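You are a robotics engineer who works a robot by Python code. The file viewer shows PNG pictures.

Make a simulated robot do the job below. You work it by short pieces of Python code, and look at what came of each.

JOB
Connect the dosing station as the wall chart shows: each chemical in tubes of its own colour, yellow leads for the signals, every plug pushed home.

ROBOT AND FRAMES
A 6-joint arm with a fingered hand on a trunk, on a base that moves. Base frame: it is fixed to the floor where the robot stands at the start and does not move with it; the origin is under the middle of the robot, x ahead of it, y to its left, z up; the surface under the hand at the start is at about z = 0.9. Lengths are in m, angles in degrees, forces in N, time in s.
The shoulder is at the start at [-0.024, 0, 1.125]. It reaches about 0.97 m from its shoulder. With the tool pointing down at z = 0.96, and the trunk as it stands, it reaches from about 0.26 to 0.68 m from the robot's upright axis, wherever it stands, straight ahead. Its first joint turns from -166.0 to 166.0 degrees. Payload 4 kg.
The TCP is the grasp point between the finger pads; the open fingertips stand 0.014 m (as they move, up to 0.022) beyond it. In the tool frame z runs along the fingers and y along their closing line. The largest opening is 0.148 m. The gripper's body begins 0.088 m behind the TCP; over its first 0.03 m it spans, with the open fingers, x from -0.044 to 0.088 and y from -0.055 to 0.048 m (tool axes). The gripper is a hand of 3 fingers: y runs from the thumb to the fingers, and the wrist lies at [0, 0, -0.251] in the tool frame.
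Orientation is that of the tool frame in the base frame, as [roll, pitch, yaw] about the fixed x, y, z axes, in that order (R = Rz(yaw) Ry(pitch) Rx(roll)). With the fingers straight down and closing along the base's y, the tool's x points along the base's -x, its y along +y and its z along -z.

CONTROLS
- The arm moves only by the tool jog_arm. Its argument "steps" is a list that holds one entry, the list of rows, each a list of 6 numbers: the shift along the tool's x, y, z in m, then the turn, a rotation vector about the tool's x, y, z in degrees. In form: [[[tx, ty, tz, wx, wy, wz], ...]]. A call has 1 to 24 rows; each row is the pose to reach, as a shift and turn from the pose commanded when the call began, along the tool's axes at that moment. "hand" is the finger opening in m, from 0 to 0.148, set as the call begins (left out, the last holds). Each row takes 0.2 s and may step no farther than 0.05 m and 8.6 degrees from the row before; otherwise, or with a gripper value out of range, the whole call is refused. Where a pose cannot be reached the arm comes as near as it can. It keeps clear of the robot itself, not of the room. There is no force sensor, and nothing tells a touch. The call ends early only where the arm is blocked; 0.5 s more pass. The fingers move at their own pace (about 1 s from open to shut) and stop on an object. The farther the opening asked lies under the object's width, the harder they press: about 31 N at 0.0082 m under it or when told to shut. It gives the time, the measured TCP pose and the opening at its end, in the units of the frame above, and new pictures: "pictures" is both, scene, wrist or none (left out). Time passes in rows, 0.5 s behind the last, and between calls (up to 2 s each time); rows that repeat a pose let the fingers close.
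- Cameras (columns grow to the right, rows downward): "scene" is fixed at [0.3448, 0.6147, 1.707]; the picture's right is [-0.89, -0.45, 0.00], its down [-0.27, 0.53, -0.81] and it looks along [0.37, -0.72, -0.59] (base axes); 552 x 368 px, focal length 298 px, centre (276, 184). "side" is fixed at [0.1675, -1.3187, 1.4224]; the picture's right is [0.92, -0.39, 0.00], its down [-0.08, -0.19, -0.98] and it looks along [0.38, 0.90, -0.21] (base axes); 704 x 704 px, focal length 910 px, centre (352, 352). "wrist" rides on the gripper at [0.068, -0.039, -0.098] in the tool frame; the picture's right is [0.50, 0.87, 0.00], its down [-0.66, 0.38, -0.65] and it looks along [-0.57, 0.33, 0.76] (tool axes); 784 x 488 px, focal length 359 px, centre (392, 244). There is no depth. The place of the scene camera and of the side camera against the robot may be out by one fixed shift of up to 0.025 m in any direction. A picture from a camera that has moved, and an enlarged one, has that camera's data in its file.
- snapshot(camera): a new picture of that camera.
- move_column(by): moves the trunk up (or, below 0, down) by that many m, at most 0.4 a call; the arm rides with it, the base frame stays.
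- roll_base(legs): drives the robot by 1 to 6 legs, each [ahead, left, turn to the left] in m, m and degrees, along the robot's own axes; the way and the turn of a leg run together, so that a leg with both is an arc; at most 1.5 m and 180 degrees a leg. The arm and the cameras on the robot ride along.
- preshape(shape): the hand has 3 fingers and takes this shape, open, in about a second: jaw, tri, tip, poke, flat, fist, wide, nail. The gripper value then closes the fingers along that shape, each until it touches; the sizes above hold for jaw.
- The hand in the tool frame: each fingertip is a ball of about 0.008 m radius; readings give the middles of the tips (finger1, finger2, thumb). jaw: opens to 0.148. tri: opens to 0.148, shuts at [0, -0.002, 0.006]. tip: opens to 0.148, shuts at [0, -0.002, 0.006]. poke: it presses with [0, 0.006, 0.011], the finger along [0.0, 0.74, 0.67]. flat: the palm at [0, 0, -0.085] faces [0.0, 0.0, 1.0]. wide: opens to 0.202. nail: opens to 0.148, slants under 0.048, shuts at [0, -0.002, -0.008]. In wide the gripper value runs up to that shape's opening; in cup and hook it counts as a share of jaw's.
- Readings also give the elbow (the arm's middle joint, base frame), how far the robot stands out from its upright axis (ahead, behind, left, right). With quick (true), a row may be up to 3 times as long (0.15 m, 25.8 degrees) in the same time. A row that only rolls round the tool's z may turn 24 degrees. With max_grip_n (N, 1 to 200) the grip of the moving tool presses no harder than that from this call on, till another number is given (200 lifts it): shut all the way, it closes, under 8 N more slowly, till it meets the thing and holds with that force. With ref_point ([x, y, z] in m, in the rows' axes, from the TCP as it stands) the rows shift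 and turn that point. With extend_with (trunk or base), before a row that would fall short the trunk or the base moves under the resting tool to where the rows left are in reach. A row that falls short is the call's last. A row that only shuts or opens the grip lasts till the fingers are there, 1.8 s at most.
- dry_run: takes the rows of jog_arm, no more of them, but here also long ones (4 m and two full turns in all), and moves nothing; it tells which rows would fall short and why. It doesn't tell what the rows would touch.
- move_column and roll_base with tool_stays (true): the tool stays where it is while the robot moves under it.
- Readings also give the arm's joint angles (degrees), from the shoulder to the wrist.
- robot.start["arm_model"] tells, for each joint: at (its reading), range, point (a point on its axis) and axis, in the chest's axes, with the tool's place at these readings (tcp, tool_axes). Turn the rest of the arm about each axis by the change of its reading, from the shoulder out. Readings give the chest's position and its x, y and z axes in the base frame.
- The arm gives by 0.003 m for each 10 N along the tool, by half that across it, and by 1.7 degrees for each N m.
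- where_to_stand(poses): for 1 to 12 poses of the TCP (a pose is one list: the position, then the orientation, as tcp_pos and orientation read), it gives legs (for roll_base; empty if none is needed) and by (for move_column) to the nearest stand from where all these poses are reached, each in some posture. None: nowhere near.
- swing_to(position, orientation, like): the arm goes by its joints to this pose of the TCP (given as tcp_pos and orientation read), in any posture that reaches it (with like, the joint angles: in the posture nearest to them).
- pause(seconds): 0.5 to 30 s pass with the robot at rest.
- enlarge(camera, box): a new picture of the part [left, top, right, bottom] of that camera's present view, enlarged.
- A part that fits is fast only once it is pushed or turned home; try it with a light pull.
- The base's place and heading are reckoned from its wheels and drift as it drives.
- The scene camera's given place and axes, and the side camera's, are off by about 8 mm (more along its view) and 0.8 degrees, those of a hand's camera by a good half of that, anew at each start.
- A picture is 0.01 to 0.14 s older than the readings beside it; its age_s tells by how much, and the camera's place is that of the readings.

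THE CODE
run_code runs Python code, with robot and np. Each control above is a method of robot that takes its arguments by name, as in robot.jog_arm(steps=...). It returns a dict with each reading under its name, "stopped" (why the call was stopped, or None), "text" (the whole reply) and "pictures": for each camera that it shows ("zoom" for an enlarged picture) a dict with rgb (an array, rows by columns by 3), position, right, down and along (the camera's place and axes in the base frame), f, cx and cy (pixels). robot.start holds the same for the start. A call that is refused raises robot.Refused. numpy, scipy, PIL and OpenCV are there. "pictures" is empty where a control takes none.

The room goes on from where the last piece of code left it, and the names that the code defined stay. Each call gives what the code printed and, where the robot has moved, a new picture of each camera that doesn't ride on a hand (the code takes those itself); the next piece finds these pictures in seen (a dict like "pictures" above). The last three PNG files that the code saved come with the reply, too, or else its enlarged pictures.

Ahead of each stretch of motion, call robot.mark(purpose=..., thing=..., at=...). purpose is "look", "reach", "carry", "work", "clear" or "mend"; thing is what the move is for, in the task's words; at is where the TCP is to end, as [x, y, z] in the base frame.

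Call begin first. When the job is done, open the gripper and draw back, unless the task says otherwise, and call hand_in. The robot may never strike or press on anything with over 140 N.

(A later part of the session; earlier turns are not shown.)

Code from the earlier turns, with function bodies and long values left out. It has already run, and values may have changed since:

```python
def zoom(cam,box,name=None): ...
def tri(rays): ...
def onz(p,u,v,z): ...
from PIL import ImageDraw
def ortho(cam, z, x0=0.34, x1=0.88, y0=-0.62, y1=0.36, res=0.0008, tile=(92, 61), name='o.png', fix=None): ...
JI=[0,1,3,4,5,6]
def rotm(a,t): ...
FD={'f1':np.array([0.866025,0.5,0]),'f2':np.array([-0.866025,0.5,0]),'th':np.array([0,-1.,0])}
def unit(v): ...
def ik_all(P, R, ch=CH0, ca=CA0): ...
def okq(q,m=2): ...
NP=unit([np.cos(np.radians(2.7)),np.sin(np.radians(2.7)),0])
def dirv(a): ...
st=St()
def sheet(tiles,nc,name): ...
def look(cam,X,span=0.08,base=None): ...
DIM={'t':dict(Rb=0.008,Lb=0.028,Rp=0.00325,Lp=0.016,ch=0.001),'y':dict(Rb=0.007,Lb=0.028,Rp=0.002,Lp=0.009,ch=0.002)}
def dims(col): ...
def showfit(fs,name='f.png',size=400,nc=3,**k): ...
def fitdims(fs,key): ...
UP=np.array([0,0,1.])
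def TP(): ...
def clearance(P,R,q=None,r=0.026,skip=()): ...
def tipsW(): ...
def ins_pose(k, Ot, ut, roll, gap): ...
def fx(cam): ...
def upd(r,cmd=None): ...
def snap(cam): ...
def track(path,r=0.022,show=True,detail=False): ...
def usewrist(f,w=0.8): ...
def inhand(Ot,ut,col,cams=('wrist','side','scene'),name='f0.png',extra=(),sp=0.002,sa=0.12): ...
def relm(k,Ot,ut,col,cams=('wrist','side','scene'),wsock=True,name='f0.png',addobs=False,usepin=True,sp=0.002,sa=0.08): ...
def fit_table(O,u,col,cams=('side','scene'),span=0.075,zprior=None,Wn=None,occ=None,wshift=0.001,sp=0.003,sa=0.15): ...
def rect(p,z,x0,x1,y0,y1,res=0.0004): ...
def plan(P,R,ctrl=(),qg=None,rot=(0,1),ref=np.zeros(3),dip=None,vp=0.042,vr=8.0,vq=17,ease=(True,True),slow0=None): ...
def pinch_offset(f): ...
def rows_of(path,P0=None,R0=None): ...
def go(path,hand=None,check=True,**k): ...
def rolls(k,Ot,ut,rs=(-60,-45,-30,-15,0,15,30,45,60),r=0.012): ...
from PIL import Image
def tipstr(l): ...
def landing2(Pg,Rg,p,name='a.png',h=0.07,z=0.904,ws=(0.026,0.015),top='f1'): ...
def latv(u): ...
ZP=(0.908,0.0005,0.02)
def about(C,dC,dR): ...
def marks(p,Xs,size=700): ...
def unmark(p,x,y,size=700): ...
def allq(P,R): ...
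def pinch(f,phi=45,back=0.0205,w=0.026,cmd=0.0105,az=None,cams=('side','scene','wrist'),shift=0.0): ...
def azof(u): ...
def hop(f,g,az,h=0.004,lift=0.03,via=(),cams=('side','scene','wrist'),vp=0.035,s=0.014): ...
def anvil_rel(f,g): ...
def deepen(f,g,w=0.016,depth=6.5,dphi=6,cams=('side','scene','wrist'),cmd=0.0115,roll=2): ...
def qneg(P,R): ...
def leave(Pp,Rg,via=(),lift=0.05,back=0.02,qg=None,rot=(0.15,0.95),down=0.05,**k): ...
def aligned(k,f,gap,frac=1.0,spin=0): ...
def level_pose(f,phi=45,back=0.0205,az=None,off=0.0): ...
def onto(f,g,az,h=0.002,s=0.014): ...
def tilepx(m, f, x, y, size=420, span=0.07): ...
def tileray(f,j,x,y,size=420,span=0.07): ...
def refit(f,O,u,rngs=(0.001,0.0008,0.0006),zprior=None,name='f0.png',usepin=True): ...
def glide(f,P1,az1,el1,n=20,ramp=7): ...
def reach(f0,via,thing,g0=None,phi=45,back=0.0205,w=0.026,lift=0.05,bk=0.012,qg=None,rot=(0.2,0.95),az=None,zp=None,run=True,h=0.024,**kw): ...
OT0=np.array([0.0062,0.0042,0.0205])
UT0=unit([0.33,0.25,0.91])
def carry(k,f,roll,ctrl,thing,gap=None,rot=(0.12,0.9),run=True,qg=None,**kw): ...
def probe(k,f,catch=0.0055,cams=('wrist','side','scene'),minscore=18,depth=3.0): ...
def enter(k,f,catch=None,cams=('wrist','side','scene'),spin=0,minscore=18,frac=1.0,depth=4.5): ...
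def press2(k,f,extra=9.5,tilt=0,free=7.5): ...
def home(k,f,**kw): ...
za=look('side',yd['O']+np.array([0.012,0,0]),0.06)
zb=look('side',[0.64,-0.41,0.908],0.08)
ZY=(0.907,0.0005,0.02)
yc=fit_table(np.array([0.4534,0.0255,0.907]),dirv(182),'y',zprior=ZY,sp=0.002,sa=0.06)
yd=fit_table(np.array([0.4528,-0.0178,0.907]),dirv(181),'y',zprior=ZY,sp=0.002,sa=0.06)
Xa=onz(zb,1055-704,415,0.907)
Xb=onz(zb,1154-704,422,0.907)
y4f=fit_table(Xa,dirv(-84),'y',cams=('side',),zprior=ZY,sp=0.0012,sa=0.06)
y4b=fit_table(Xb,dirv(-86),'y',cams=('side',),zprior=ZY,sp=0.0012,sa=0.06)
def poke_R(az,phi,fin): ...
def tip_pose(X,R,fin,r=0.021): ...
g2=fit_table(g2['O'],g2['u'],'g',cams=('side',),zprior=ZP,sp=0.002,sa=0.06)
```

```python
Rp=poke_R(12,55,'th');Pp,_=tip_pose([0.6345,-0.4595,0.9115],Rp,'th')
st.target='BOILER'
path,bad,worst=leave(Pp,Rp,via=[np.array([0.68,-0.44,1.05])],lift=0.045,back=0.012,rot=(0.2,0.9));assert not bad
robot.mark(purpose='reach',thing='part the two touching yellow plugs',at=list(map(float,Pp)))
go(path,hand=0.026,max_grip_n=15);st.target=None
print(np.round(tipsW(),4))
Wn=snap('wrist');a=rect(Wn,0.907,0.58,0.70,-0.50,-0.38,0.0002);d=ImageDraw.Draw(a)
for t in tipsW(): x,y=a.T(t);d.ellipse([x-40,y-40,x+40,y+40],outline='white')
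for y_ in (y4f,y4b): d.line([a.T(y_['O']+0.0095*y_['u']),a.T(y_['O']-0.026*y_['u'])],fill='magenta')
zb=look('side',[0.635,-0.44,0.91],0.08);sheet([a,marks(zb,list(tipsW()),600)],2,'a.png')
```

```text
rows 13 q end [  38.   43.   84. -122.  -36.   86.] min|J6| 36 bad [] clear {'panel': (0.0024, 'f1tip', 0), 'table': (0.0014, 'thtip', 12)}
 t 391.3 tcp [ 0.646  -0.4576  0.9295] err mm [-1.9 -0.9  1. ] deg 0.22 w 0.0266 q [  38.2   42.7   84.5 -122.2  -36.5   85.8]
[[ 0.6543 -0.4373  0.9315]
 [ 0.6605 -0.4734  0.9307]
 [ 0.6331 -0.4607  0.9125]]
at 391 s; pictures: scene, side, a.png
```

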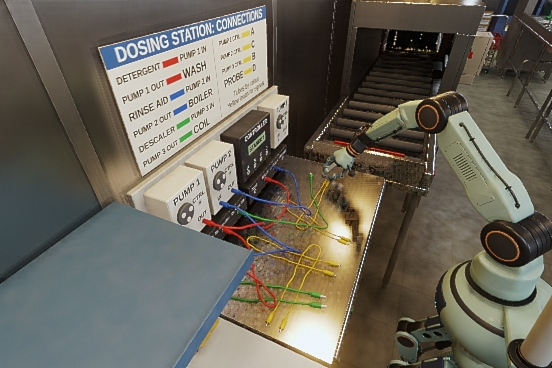

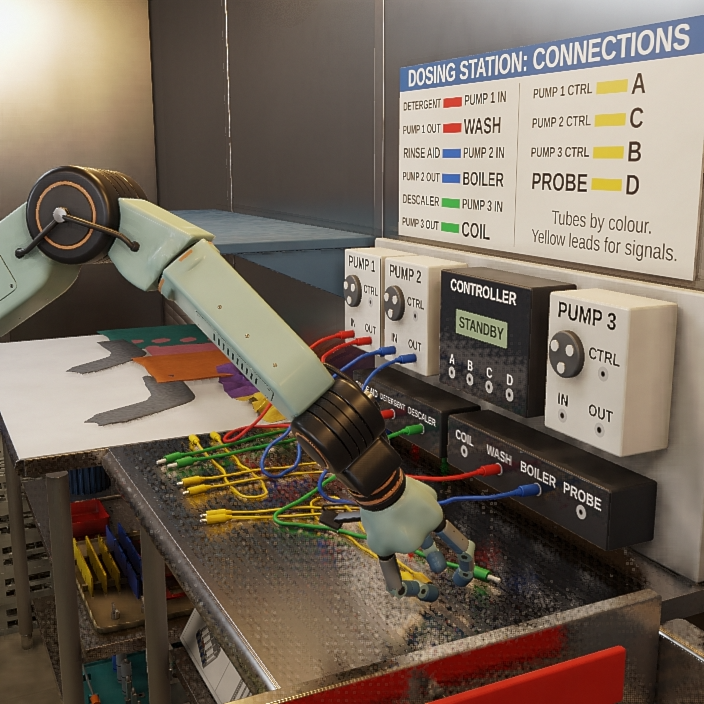

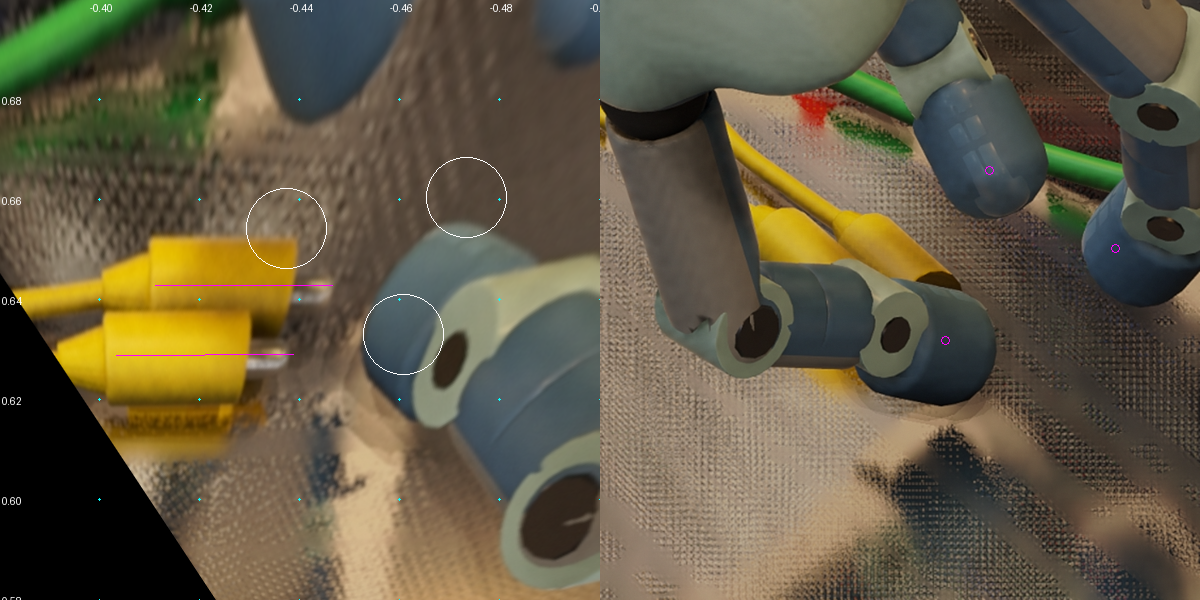

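```python
T0=tipsW()[2];P0=st.P.copy();R0=st.R.copy()
pts=[(0.6305,-0.453,0.9108),(0.6285,-0.446,0.9105),(0.620,-0.439,0.9105),(0.604,-0.431,0.9105),(0.584,-0.422,0.9105),(0.566,-0.412,0.9105),(0.556,-0.407,0.9107)]
robot.mark(purpose='work',thing='part the two touching yellow plugs',at=list(map(float,P0+np.array(pts[-1])-T0)))
go([(P0+np.array(p)-T0,R0) for p in pts]);print(np.round(tipsW(),4))
Wn=snap('wrist');a=rect(Wn,0.907,0.53,0.70,-0.48,-0.31,0.000283)
zb=look('side',[0.61,-0.41,0.91],0.14);sheet([a,marks(zb,[],600)],2,'a.png')
```

```text
t 393.3 tcp [ 0.5699 -0.4039  0.9271] err mm [ 1.  -0.  -0.6] deg 0.09 w 0.0266 q [  38.7   32.5  106.9 -105.7  -31.8   65.7]
[[ 0.5782 -0.3836  0.9291]
 [ 0.5844 -0.4197  0.9283]
 [ 0.557  -0.407   0.9101]]
at 394 s; pictures: scene, side, a.png
```

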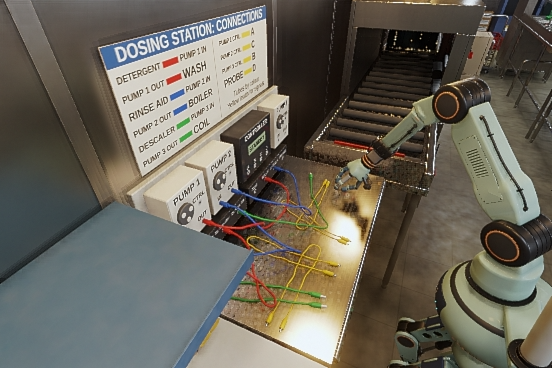

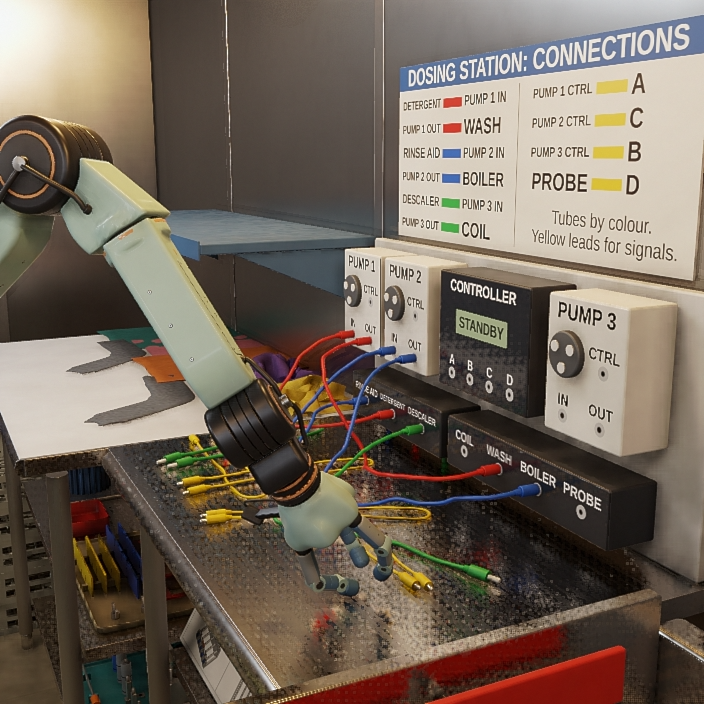

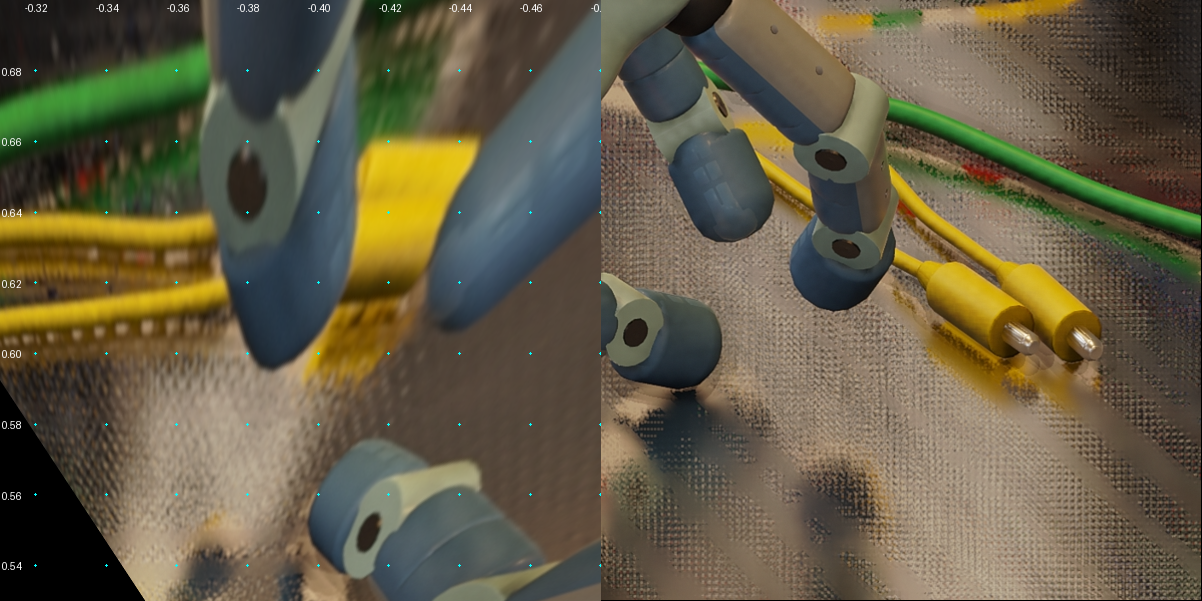

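```python
Xa=onz(zb,*unmark(zb,1011-600,334,600),0.907);Xb=onz(zb,*unmark(zb,1077-600,336,600),0.907);print(Xa,Xb)
y4f=fit_table(Xa,dirv(-85),'y',cams=('side',),zprior=ZY,sp=0.0012,sa=0.08)
y4b=fit_table(Xb,dirv(-90),'y',cams=('side',),zprior=ZY,sp=0.0012,sa=0.08)
T0=tipsW()[2];P0=st.P.copy();R0=st.R.copy();yb_=y4b['O'][1];xb_=y4b['O'][0]
pts=[(0.566,-0.424,0.912),(0.590,-0.449,0.912),(0.612,yb_-0.014,0.911),(xb_-0.014,yb_-0.0105,0.9105),(xb_-0.004,yb_-0.008,0.9105),(xb_+0.007,yb_-0.0055,0.9105),(xb_+0.016,yb_-0.003,0.9105),(xb_+0.021,yb_-0.0015,0.9105)]
robot.mark(purpose='mend',thing='part the two touching yellow plugs',at=list(map(float,P0+np.array(pts[-1])-T0)))
go([(P0+np.array(p)-T0,R0) for p in pts]);print(np.round(tipsW(),4))
Wn=snap('wrist');a=rect(Wn,0.907,0.60,0.77,-0.50,-0.33,0.000283)
zb=look('side',[0.66,-0.42,0.91],0.14);sheet([a,marks(zb,[],600)],2,'a.png')
```

```text
[ 0.6292 -0.4303  0.907 ] [ 0.6428 -0.4372  0.907 ]
 fit [ 0.6295 -0.4292  0.9071] [ 0.1172 -0.9931  0.0088] az -83.3 el 0.5 [('side', 43, 0.04)] shift mm [-0.    0.01]
  score 19
 fit [ 0.6425 -0.4371  0.9069] [-0.0038 -1.      0.0068] az -90.2 el 0.4 [('side', 49, 0.13)] shift mm [ 0.   -0.01]
  score 41
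 t 395.7 tcp [ 0.6753 -0.4365  0.9274] err mm [-1.1 -1.  -0.1] deg 0.07 w 0.0266 q [  34.8   44.    81.6 -124.2  -35.1   90.9]
[[ 0.6836 -0.4162  0.9294]
 [ 0.6897 -0.4523  0.9286]
 [ 0.6623 -0.4395  0.9104]]
at 396 s; pictures: scene, side, a.png
```

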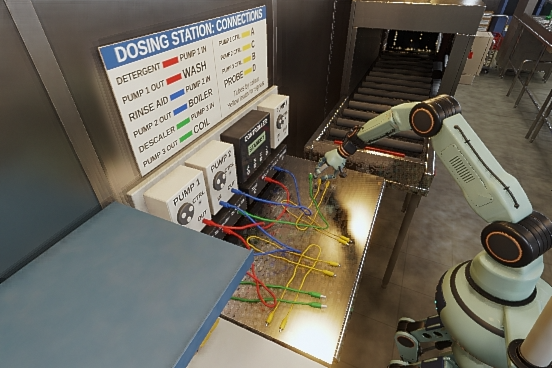

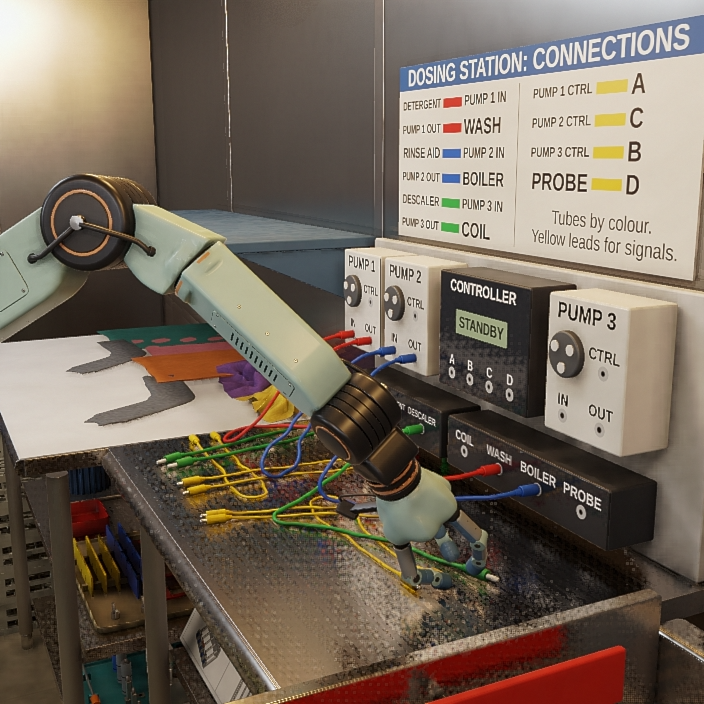

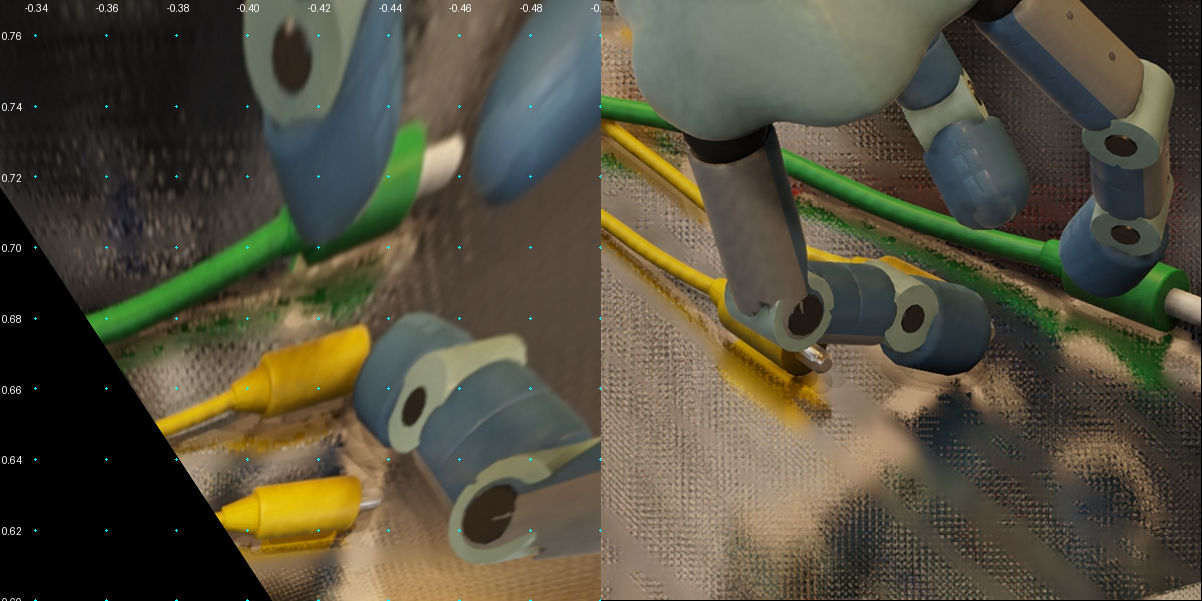

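```python
az=azof(g2['u'])-4;Pg,Rg=level_pose(g2,45,0.0205,az)
path=plan(Pg+0.024*UP,Rg,ctrl=[st.P+0.04*UP-0.01*NP-0.005*TP(),np.array([0.69,-0.43,1.01]),Pg+0.06*UP],qg=qneg(Pg+0.024*UP,Rg),rot=(0.1,0.95),slow0=1.0);qs,bad,worst=track(path)
print([np.round(P_-0.251*R_[:,2],2).tolist() for P_,R_ in path[::3]]);assert not bad and all(v[0]>0.005 for v in worst.values())
robot.mark(purpose='reach',thing='green tube plug for PUMP 3 IN',at=list(map(float,Pg)))
go(path,hand=0.023)
Wn=snap('wrist')
f=fit_table(g2['O'],g2['u'],'g',cams=('side','wrist'),zprior=ZP,Wn=Wn,sp=0.001,sa=0.04)
g=fit_table(y4f['O'],y4f['u'],'y',cams=('side',),zprior=ZY,sp=0.0015,sa=0.06)
y4b=fit_table(np.array([0.669,-0.432,0.907]),dirv(-70),'y',cams=('side',),zprior=ZY,sp=0.003,sa=0.1)
showfit([f,g,y4b],'f0.png',380,4);Pg,Rg=level_pose(f,45,0.0205,az);landing2(Pg,Rg,Wn,ws=(0.023,0.015))
```

```text
rows 23 q end [ 12.  48.  73. 120. -42. -17.] min|J6| 35 bad [] clear {'table': (0.0096, 'thtip', 0), 'tubeBOILER': (0.0161, 'thpip', 22)}
[[0.53, -0.47, 1.14], [0.5, -0.47, 1.13], [0.47, -0.45, 1.11], [0.46, -0.39, 1.09], [0.49, -0.32, 1.08], [0.56, -0.26, 1.08], [0.62, -0.24, 1.1], [0.65, -0.26, 1.12]]
 t 401.0 tcp [ 0.7132 -0.4269  0.9398] err mm [ 1.1  1.7 -0.3] deg 0.27 w 0.0232 q [ 12.1  48.6  72.5 120.1 -42.8 -17.6]
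 fit [ 0.7192 -0.4425  0.908 ] [ 0.387  -0.9221  0.0029] az -67.2 el 0.2 [('side', 53, 0.05), ('wrist', 32, 0.02)] shift mm [-0.1  -0.02  0.09 -1.12]
  score 73
 fit [ 0.6298 -0.4289  0.9069] [ 0.1135 -0.9935  0.007 ] az -83.5 el 0.4 [('side', 40, 0.05)] shift mm [-0.   -0.01]
  score 31
 fit [ 0.668  -0.4313  0.907 ] [ 0.2541 -0.9672  0.0035] az -75.3 el 0.2 [('side', 56, 0.04)] shift mm [ 0. -0.]
  score 50
at 401 s; pictures: scene, side, f0.png, a.png
```

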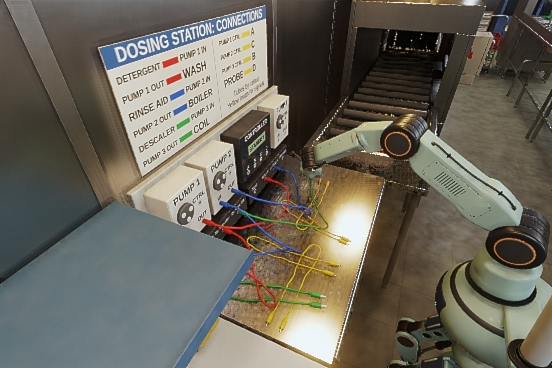

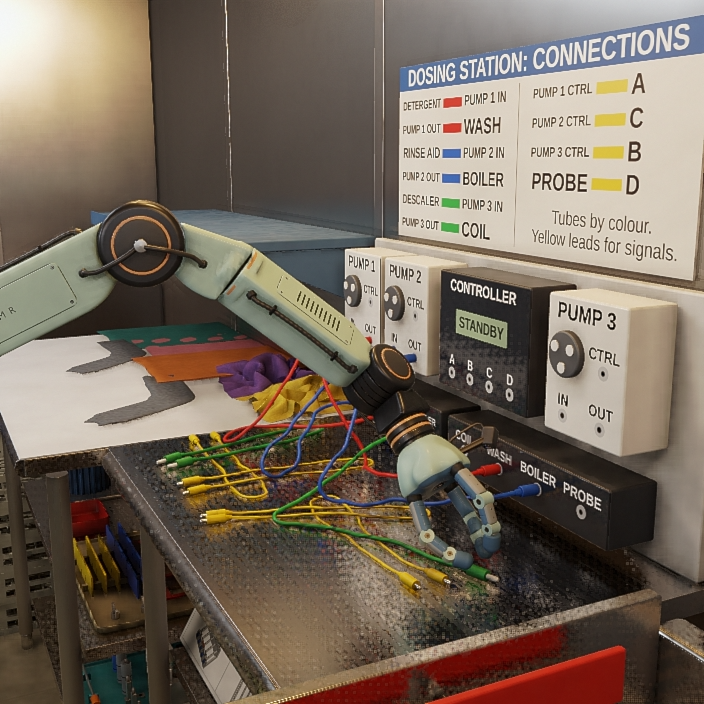

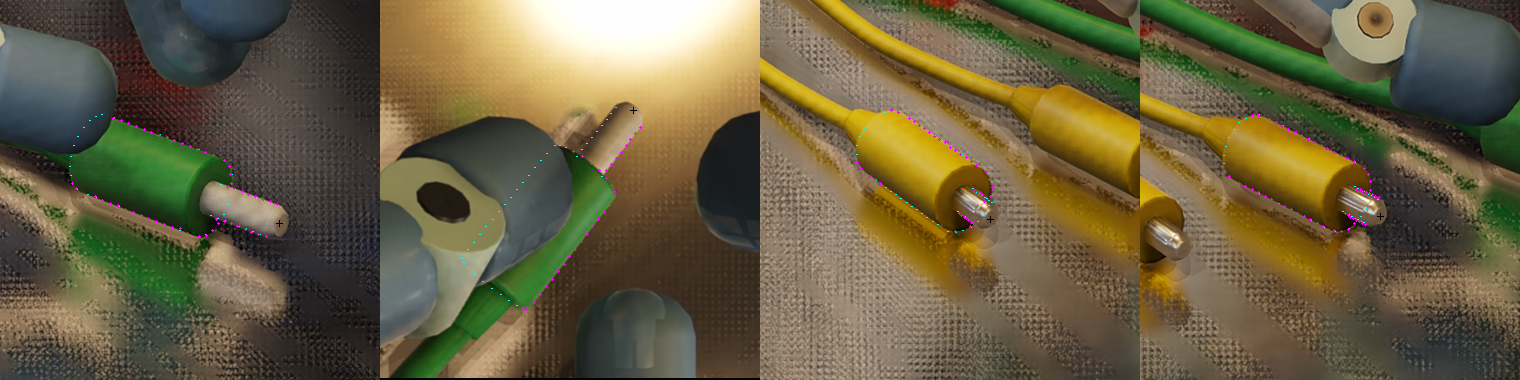

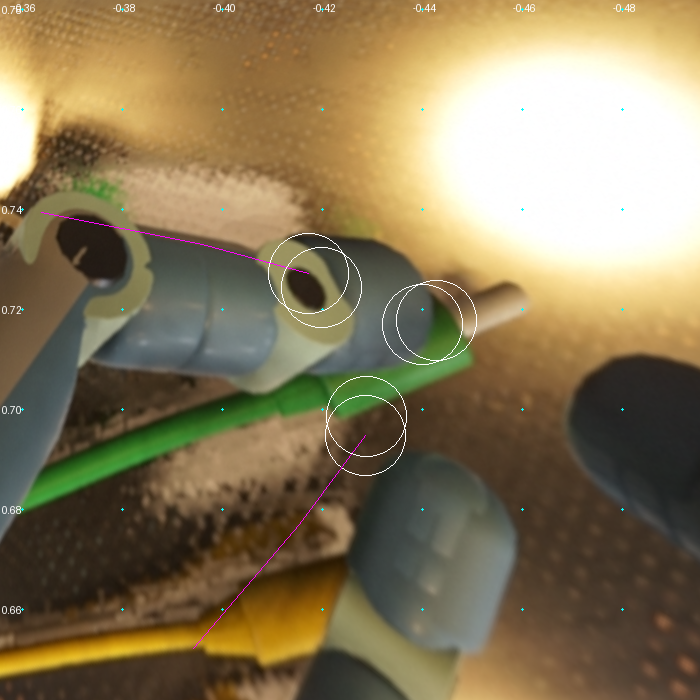

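```python
def pinch_ok(f,lim=2.4):
    T=np.array(st.r['fingertips']);return pinch_offset(f)[0]<lim and abs(T[1]@np.cross([0,0,1.],FD['f2']))<0.0028 and st.r['width']>2*dims(f['col'])['Rb']-0.0017
usewrist(f,0.6)
f=pinch(f,w=0.023,az=azof(f['u'])-3,cams=('side','wrist'));g=y4b
if pinch_ok(f):
    robot.mark(purpose='carry',thing='green tube plug: rest it on a yellow plug for a deeper grip',at=list(map(float,onto(f,g,azof(g['u']))[0])))
    f=hop(f,g,azof(g['u']),lift=0.04,cams=('side','wrist'))
```

```text
t 402.0 tcp [ 0.7122 -0.4248  0.9201] err mm [0.3 0.7 1.1] deg 0.4 w 0.023 q [ 12.2  49.8  74.  117.1 -40.5 -14.3]
  open [[-1.4, -0.3, 21.9], [-22.6, -17.0, 1.4], [-21.4, 17.9, 2.9]]
 t 402.9 tcp [ 0.7115 -0.4259  0.9173] err mm [-0.3 -1.   1.8] deg 0.13 w 0.0167 q [ 12.2  49.9  74.3 116.6 -40.3 -13.6]
f1 r 10.1 t  0.3 z  3.1 | f2 r 14.7 t -1.3 z  4.8 | th r 13.1 t  0.4 z  4.0 [0.9222 0.9094 0.9102]
 fit [ 0.7191 -0.4428  0.9076] [ 0.4271 -0.9042 -0.0018] az -64.7 el -0.1 [('side', 35, 0.08), ('wrist', 12, 0.13)] shift mm [-0.09 -0.03  0.08 -0.26]
  score 49
[[-9.3, -0.8, 14.6], [-20.8, -12.8, 1.7], [-19.0, 12.1, 2.5]] (np.float64(2.157401075322722), np.float64(-19.895009094433558))
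 rows 4 q end [ 11.  46.  80. 119. -48.  -6.] min|J6| 41 bad [] clear {'table': (0.0129, 'f2tip', 0), 'tubeBOILER': (0.0179, 'thpip', 0)}
 t 404.2 tcp [ 0.6645 -0.4184  0.9321] err mm [-0.6  0.6 -2.5] deg 0.4 w 0.0163 q [ 11.1  46.   79.5 119.5 -47.6  -6.9]
f1 r 10.5 t  0.0 z  3.4 | f2 r 15.2 t -0.8 z  5.3 | th r 15.7 t -0.2 z  4.9 [0.9371 0.9234 0.923 ]
 fit [ 0.6682 -0.4379  0.9227] [ 0.1738 -0.9836  0.0483] az -80.0 el 2.8 [('side', 28, 0.08), ('wrist', 16, 0.16)] shift mm [-0.04  0.15  0.01 -0.  ]
 in hand [0.0067 0.0033 0.0207] [0.6492 0.3604 0.6698] phi 48.0 tips [[-9.3, -0.4, 14.9], [-21.2, -13.8, 1.7], [-21.9, 13.3, 1.3]] score 46
(np.float64(1.5382200363243856), np.float64(-21.5316136542028)) anvil rel [-15.    0.3   0.7  -4.7]
at 404 s; pictures: scene, side, f0.png, f1.png
```

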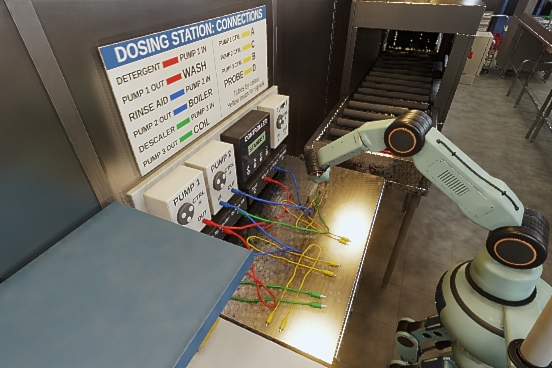

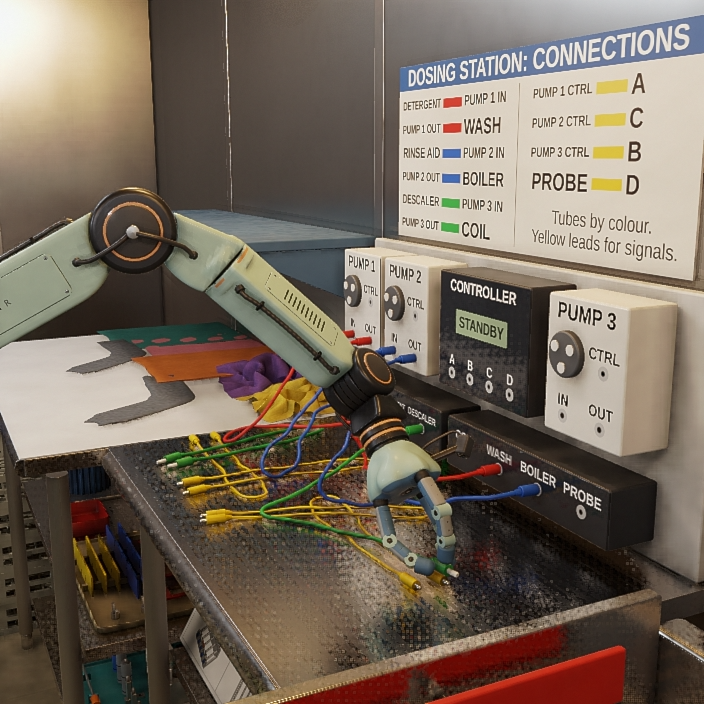

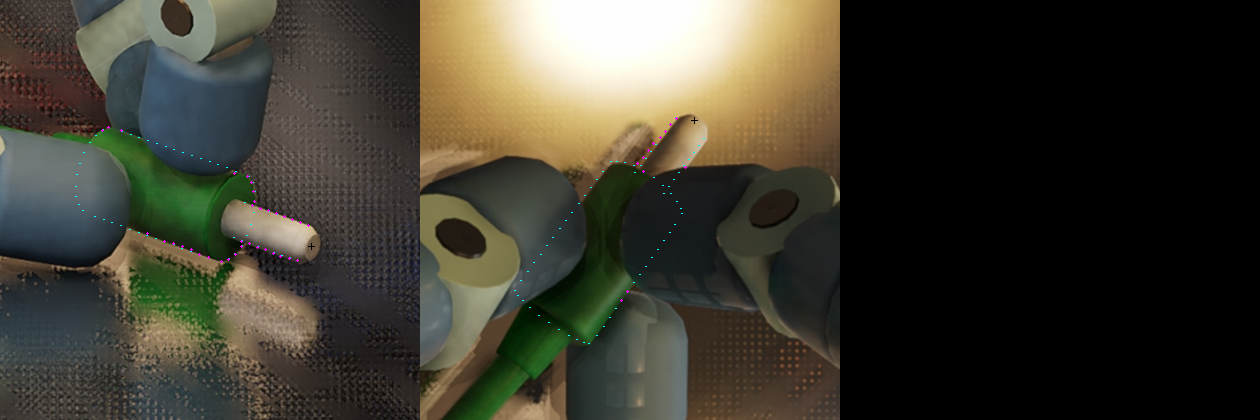

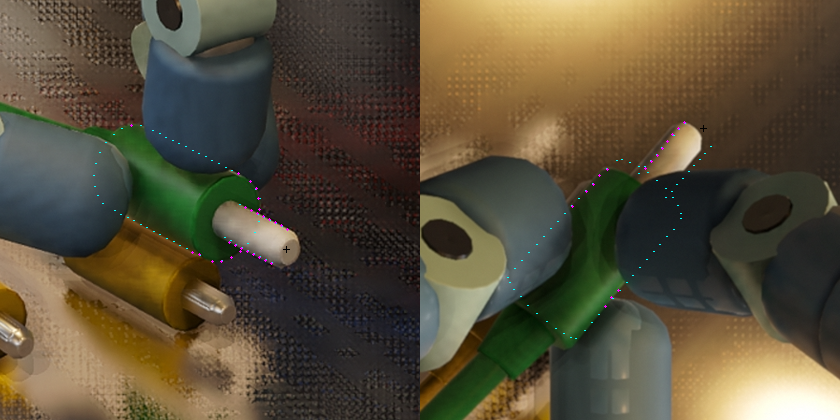

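```python
f=deepen(f,g,w=0.0155,depth=7.8,dphi=18,cams=('side','wrist'),roll=0)
k='P3I';st.target=k;rolls(k,f['Ot'],f['ut'],rs=(-60,-50,-40,-30,-20,0))
```

```text
f1 r 11.4 t -0.7 z  4.1 | f2 r 13.5 t -3.3 z  4.6 | th r 15.6 t  0.1 z  6.1 0.0158 405.4
f1 r 11.4 t -0.7 z  4.1 | f2 r 12.5 t -3.7 z  4.6 | th r 14.9 t  0.1 z  4.8 0.0158 406.3 [0.9328 0.9196 0.9158]
 fit [ 0.6701 -0.437   0.9198] [ 0.2003 -0.9795  0.0218] az -78.4 el 1.2 [('side', 28, 0.11), ('wrist', 11, 0.02)] shift mm [0.   0.01 0.   0.  ]
 in hand [0.0061 0.0017 0.0223] [0.4273 0.2054 0.8805] phi 28.3 tips [[-13.6, -0.5, 13.2], [-20.5, -13.6, 0.2], [-21.4, 12.2, -3.5]] score 41
(np.float64(-1.6302337803191573), np.float64(-20.937453969363464)) anvil rel [-14.8   1.7  -1.6  -3.2]
now [  6.4  51.6  82.2  96.7 -58.8  16.1]
-60 [34 59 48 92 60 18] {'panel': (0.0022, 'f1tip')}
-50 [33 56 51 88 56 11] {'panel': (0.0022, 'f1tip'), 'headP3I': (0.0186, 'f1dip')}
-40 [32 53 54 86 51  4] {'panel': (0.0022, 'f1tip'), 'headP3I': (0.0125, 'f1dip')}
-30 [31 50 58 84 46 -4] {'panel': (0.0022, 'f1tip'), 'headP3I': (0.0069, 'f1dip')}
-20 [ 30  48  62  83  40 -13] {'panel': (0.0022, 'f1tip'), 'headP3I': (0.0021, 'f1dip')}
0 [ 27  43  69  87  27 -34] {'panel': (0.0022, 'f1tip'), 'headP3I': (-0.0031, 'f1dip')}
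at 406 s; pictures: scene, side, f1.png
```

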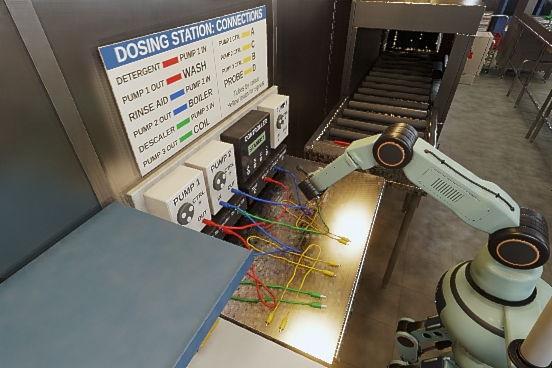

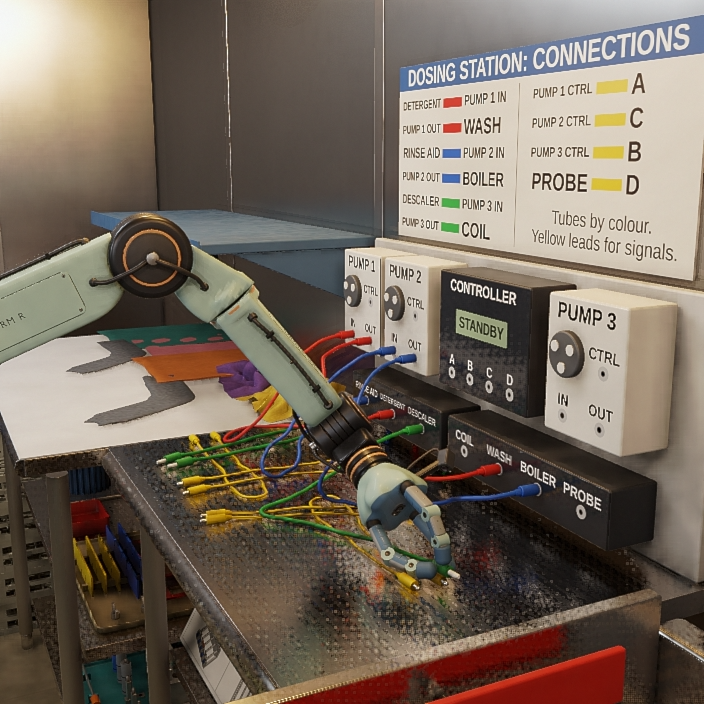

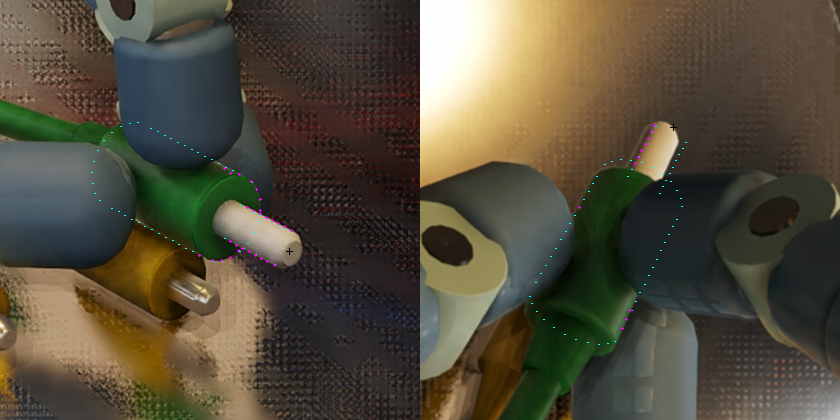

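```python
T=tipsW();C=(T[1]+T[2])/2;lt=latv(f['u']);lg=latv(g['u'])
rot_=lambda s:rotm(UP,np.radians(-14*s))@rotm(lt,np.radians(2.5*s))
robot.mark(purpose='mend',thing='green tube plug: free the caught finger',at=list(map(float,st.P)))
go([about(C,1e-3*(2.0*UP-1.0*s*lg),rot_(s)) for s in (0.5,1.0)]);print(tipstr(st.r),np.round(tipsW()[:,2],4))
r=robot.jog_arm(steps=[rows_of([(st.P-d*UP,st.R) for d in (0.001,0.0025,0.003)])],hand=0.0165,max_grip_n=2);upd(r);print(tipstr(r),np.round(tipsW()[:,2],4))
go([(st.P,st.R)]*2,hand=0.0115,max_grip_n=6);print(tipstr(st.r),np.round(tipsW()[:,2],4))
f=inhand(OT0,UT0,'g',cams=('side','wrist'),name='f1.png',sp=0.0012,sa=0.08);print(pinch_offset(f),anvil_rel(f,g))
```

```text
t 407.2 tcp [ 0.6637 -0.417   0.926 ] err mm [-0.5 -1.6 -0.6] deg 0.15 w 0.0155 q [  6.3  57.4  66.4 112.7 -69.2   6.8]
f1 r 11.4 t -0.7 z  4.1 | f2 r 12.6 t -3.4 z  5.0 | th r 15.9 t  0.2 z  5.1 [0.9339 0.9206 0.9167]
f1 r 13.6 t -0.8 z  5.1 | f2 r 14.4 t -4.1 z  5.2 | th r 17.3 t  0.2 z  5.5 [0.9319 0.9168 0.9125]
 t 409.1 tcp [ 0.6629 -0.4165  0.9223] err mm [-0.1 -0.1 -0.3] deg 0.02 w 0.0153 q [  6.2  57.7  66.5 112.6 -69.1   7.2]
f1 r 13.6 t -0.8 z  5.1 | f2 r 12.6 t -3.1 z  4.7 | th r 15.1 t  0.6 z  5.6 [0.9316 0.9168 0.9134]
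 fit [ 0.6643 -0.4421  0.9207] [ 0.196  -0.9702 -0.1421] az -78.6 el -8.2 [('side', 27, 0.18), ('wrist', 11, 0.17)] shift mm [-0.19 -0.01 -0.01 -0.03]
 in hand [0.0113 0.0027 0.0229] [ 0.4327 -0.0605  0.8995] phi 25.9 tips [[-15.8, 1.4, 8.7], [-25.6, -8.9, -7.6], [-19.1, 16.2, -10.1]] score 43
(np.float64(-8.148323490007698), np.float64(-22.367880021335306)) [-12.6  -5.1   2.9  -3.3]
at 409 s; pictures: scene, side, f1.png
```

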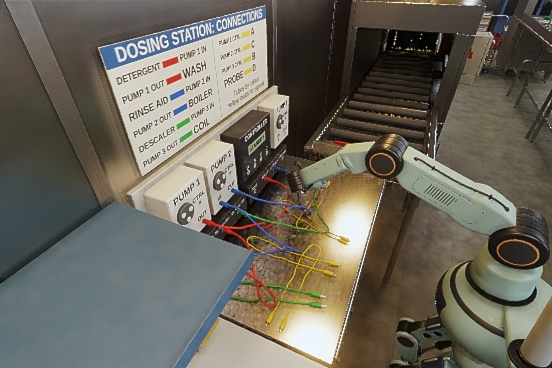

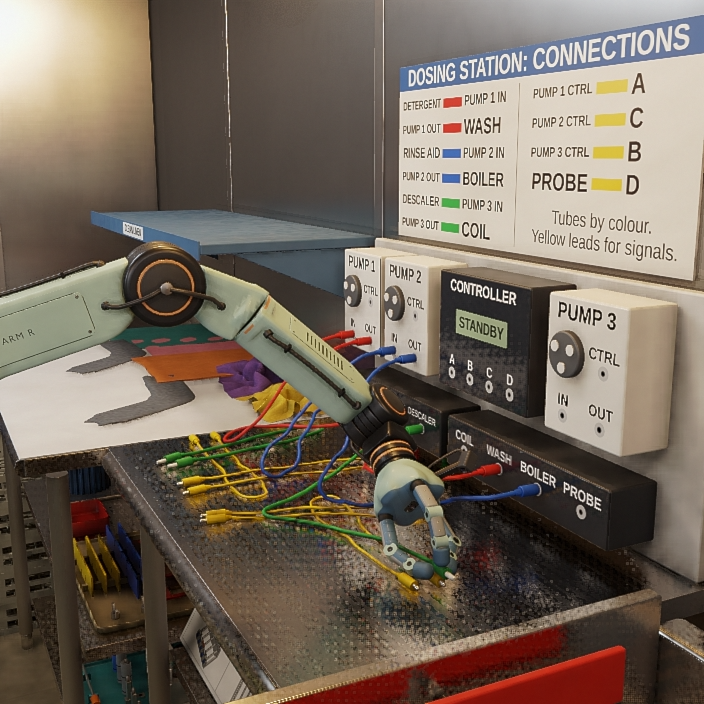

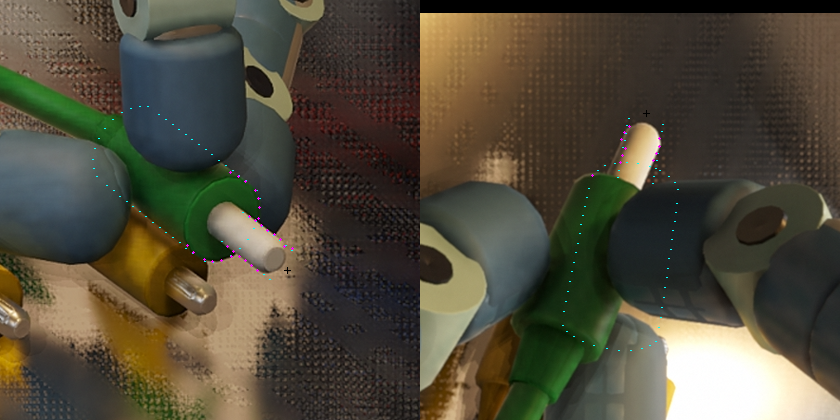

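```python
Xp,e=tri([tileray(f,0,273,258),tileray(f,1,647,133)]);Xf,e2=tri([tileray(f,0,222,217),tileray(f,1,616,198)]);print(Xp,Xf,e,e2,unit(Xp-Xf),azof(Xp-Xf))
fz=refit(f,Xf,unit(Xp-Xf),rngs=(0.0008,0.0006,0.0005));print(anvil_rel(fz,g),fz['Ot'],fz['ut'])
```

```text
[ 0.6663 -0.4542  0.9193] [ 0.6658 -0.4387  0.9197] [np.float64(0.00024351932461680526), np.float64(0.00024351932461702514)] [np.float64(0.0002301054709122175), np.float64(0.0002301054709118689)] [ 0.0324 -0.9991 -0.0264] -88.14447332705639
 fit [ 0.6656 -0.4387  0.9195] [ 0.0573 -0.9984  0.0036] az -86.7 el 0.2 [('side', 29, 0.11), ('wrist', 15, 0.04)] shift mm [-0.14 -0.07 -0.06 -0.15]
[[-11.1, -2.2, 12.2], [-21.6, -14.1, -2.6], [-19.1, 11.6, -6.0]] (np.float64(-4.001390646361102), np.float64(-20.360856259018714))
[-13.4  -0.1  -1.5 -11.4] [0.0094 0.0003 0.0204] [0.4913 0.1302 0.8612]
at 409 s; pictures: f0.png
```

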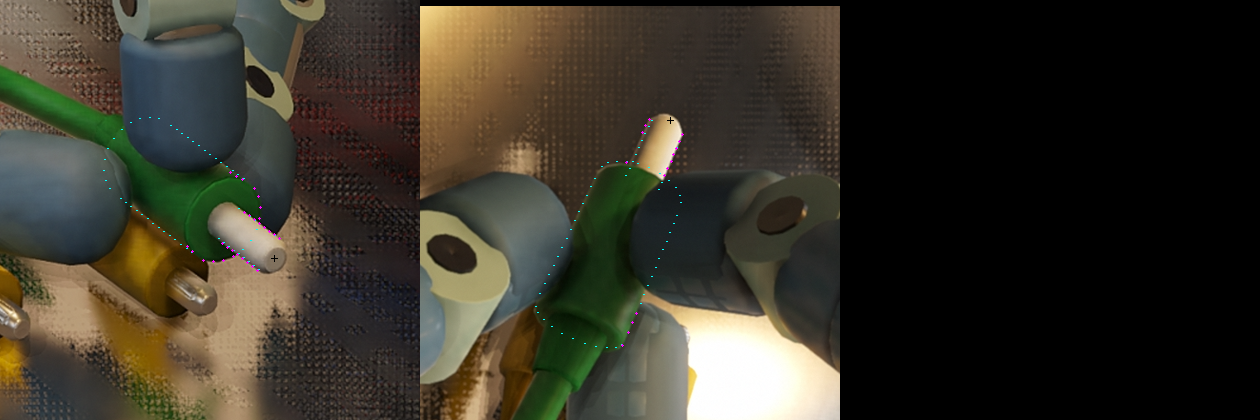

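```python
f=fz;P,R=ins_pose(k,f['Ot'],f['ut'],-38,0.027);qg=[q for q in ik_all(P,R,st.ch,st.ca) if okq(q,3) and q[5]>0][0];print(qg)
f=carry('P3I',f,-38,lambda P:[st.P+0.08*UP,np.array([0.71,-0.425,1.07]),P-0.04*NP],'green tube plug to PUMP 3 IN',qg=qg,rot=(0.1,0.9))
```

```text
[33.5682 49.4255  0.     61.2229 84.5813 52.3467 10.7253]
 rows 17 q end [34. 49. 61. 85. 52. 11.] min|J6| 4 bad [] clear {'table': (0.0139, 'f2tip', 0), 'panel': (0.0277, 'f1tip', 16), 'headP3I': (0.0295, 'f1dip', 16)}
 t 413.2 tcp [ 0.8064 -0.3976  1.0817] err mm [-0.6 -0.9  0.6] deg 0.23 w 0.0137 q [33.6 49.4 61.2 84.8 52.3 10.6]
f1 r 10.6 t -1.5 z  4.1 | f2 r 12.6 t -3.1 z  4.7 | th r 15.9 t  0.0 z  6.0
 sock P3I off mm [-0.73  0.98]
 fit [ 0.8306 -0.3935  1.0795] [ 0.9567 -0.1946  0.2163] az -11.5 el 12.5 [('wrist', 27, 0.06), ('side', 11, 0.14), ('scene', 41, 0.12)] shift mm [-0.01  0.    0.    0.    0.01 -0.06]
 front face rel mm [-25.57  -1.13  -0.91] pin tip [-10.44  -5.01   2.55] yaw -14.0 pitch 12.5 phi 49.1 tips [[-11.1, -11.9, 9.6], [-23.2, -12.3, -6.2], [-21.9, 7.6, 11.5]] score 77
(np.float64(3.5042677019581743), np.float64(-22.536344451121572))
at 414 s; pictures: scene, side, f0.png
```

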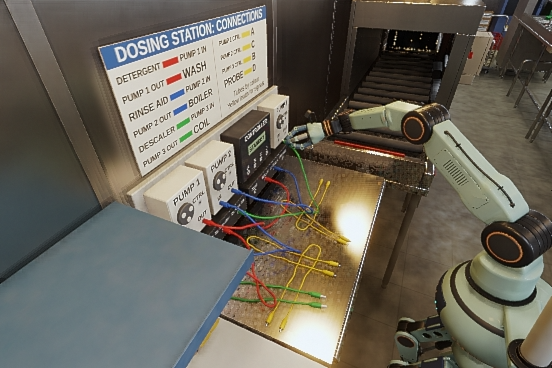

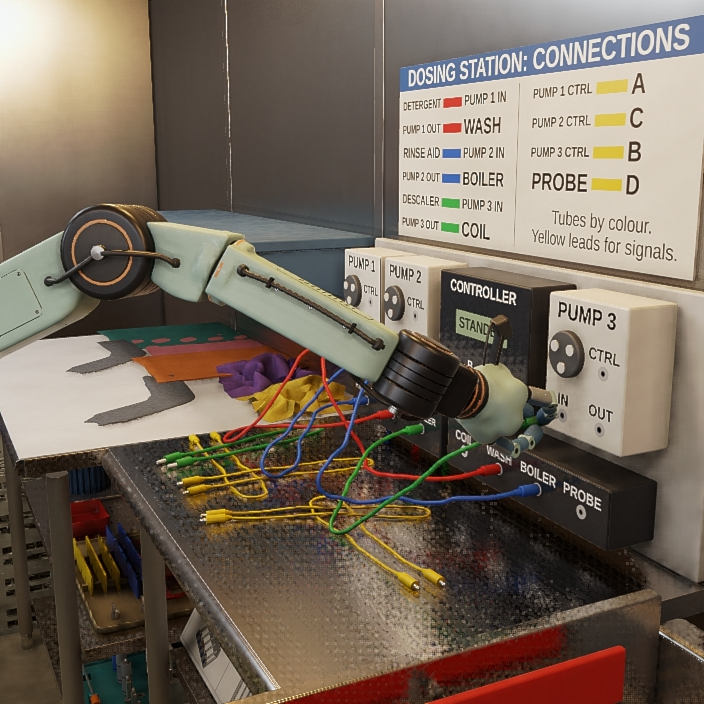

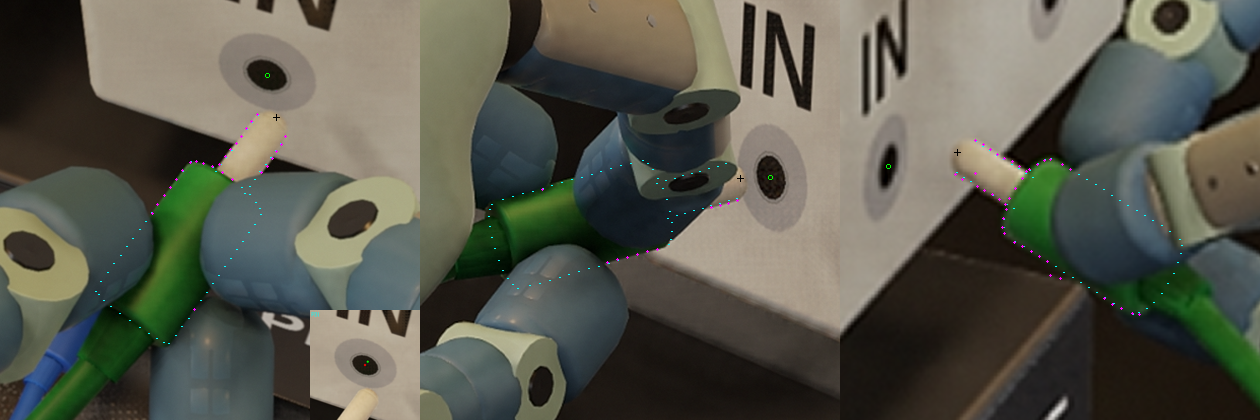

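```python
f3=relm(k,f['Ot'],f['ut'],'g',sp=0.002,sa=0.12);print(pinch_offset(f3))
for fr in (0.5,1.0):
    P,R=aligned(k,f3,0.007,frac=fr);print(fr,allq(P,R),clearance(P,R,None,0.013))
```

```text
sock P3I off mm [-0.56  0.96]
 fit [ 0.8366 -0.3956  1.0847] [ 0.9279 -0.1982  0.3156] az -12.1 el 18.4 [('wrist', 6, 0.2), ('side', 6, 0.09), ('scene', 0, None)] shift mm [-0. -0.  0.  0.  0.  0.]
 front face rel mm [-19.69  -3.53   4.35] pin tip [-5.03 -7.44  9.4 ] yaw -14.2 pitch 18.4 phi 53.9 tips [[-17.6, -11.2, 7.6], [-31.2, -11.7, -6.8], [-28.3, 8.1, 10.7]] score 6
(np.float64(2.5644215590772093), np.float64(-29.756305556609806))
0.5 [[33, 60, 35, 64, 64, 35], [33, 60, 35, -116, -64, -145]] {'panel': (0.0143, 'f1tip'), 'headP3I': (0.0212, 'f1dip')}
1.0 [] {'panel': (0.0094, 'f1pip'), 'headP3I': (0.017, 'f1dip')}
at 415 s; pictures: f0.png
```

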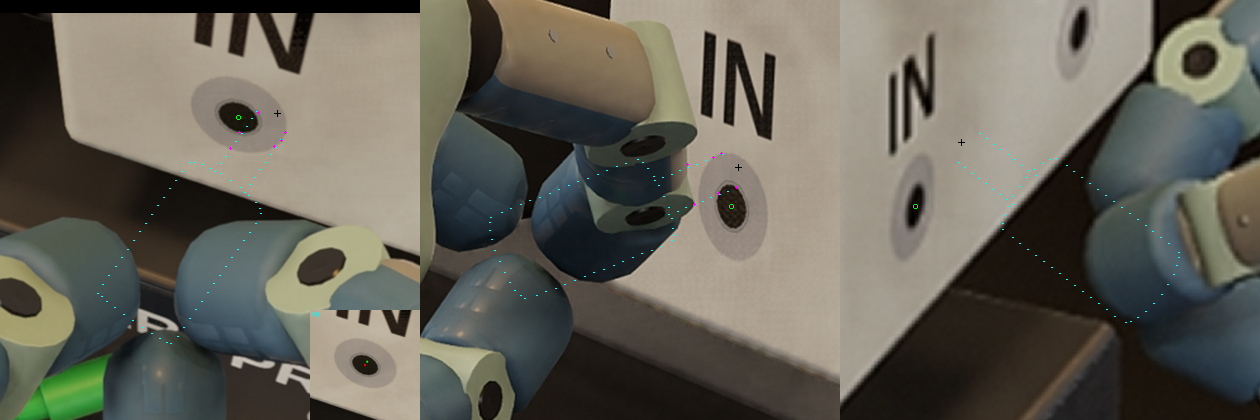

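```python
z=zoom('side',[300,330,680,660],'a.png')
z=look('scene',[0.74,-0.36,0.95],0.36);Image.fromarray(z['rgb']).resize((1104,736)).save('b.png')
Image.fromarray(robot.snapshot(camera='wrist')['pictures']['wrist']['rgb']).save('c.png')
```

```text
at 415 s; pictures: a.png, b.png, c.png
```

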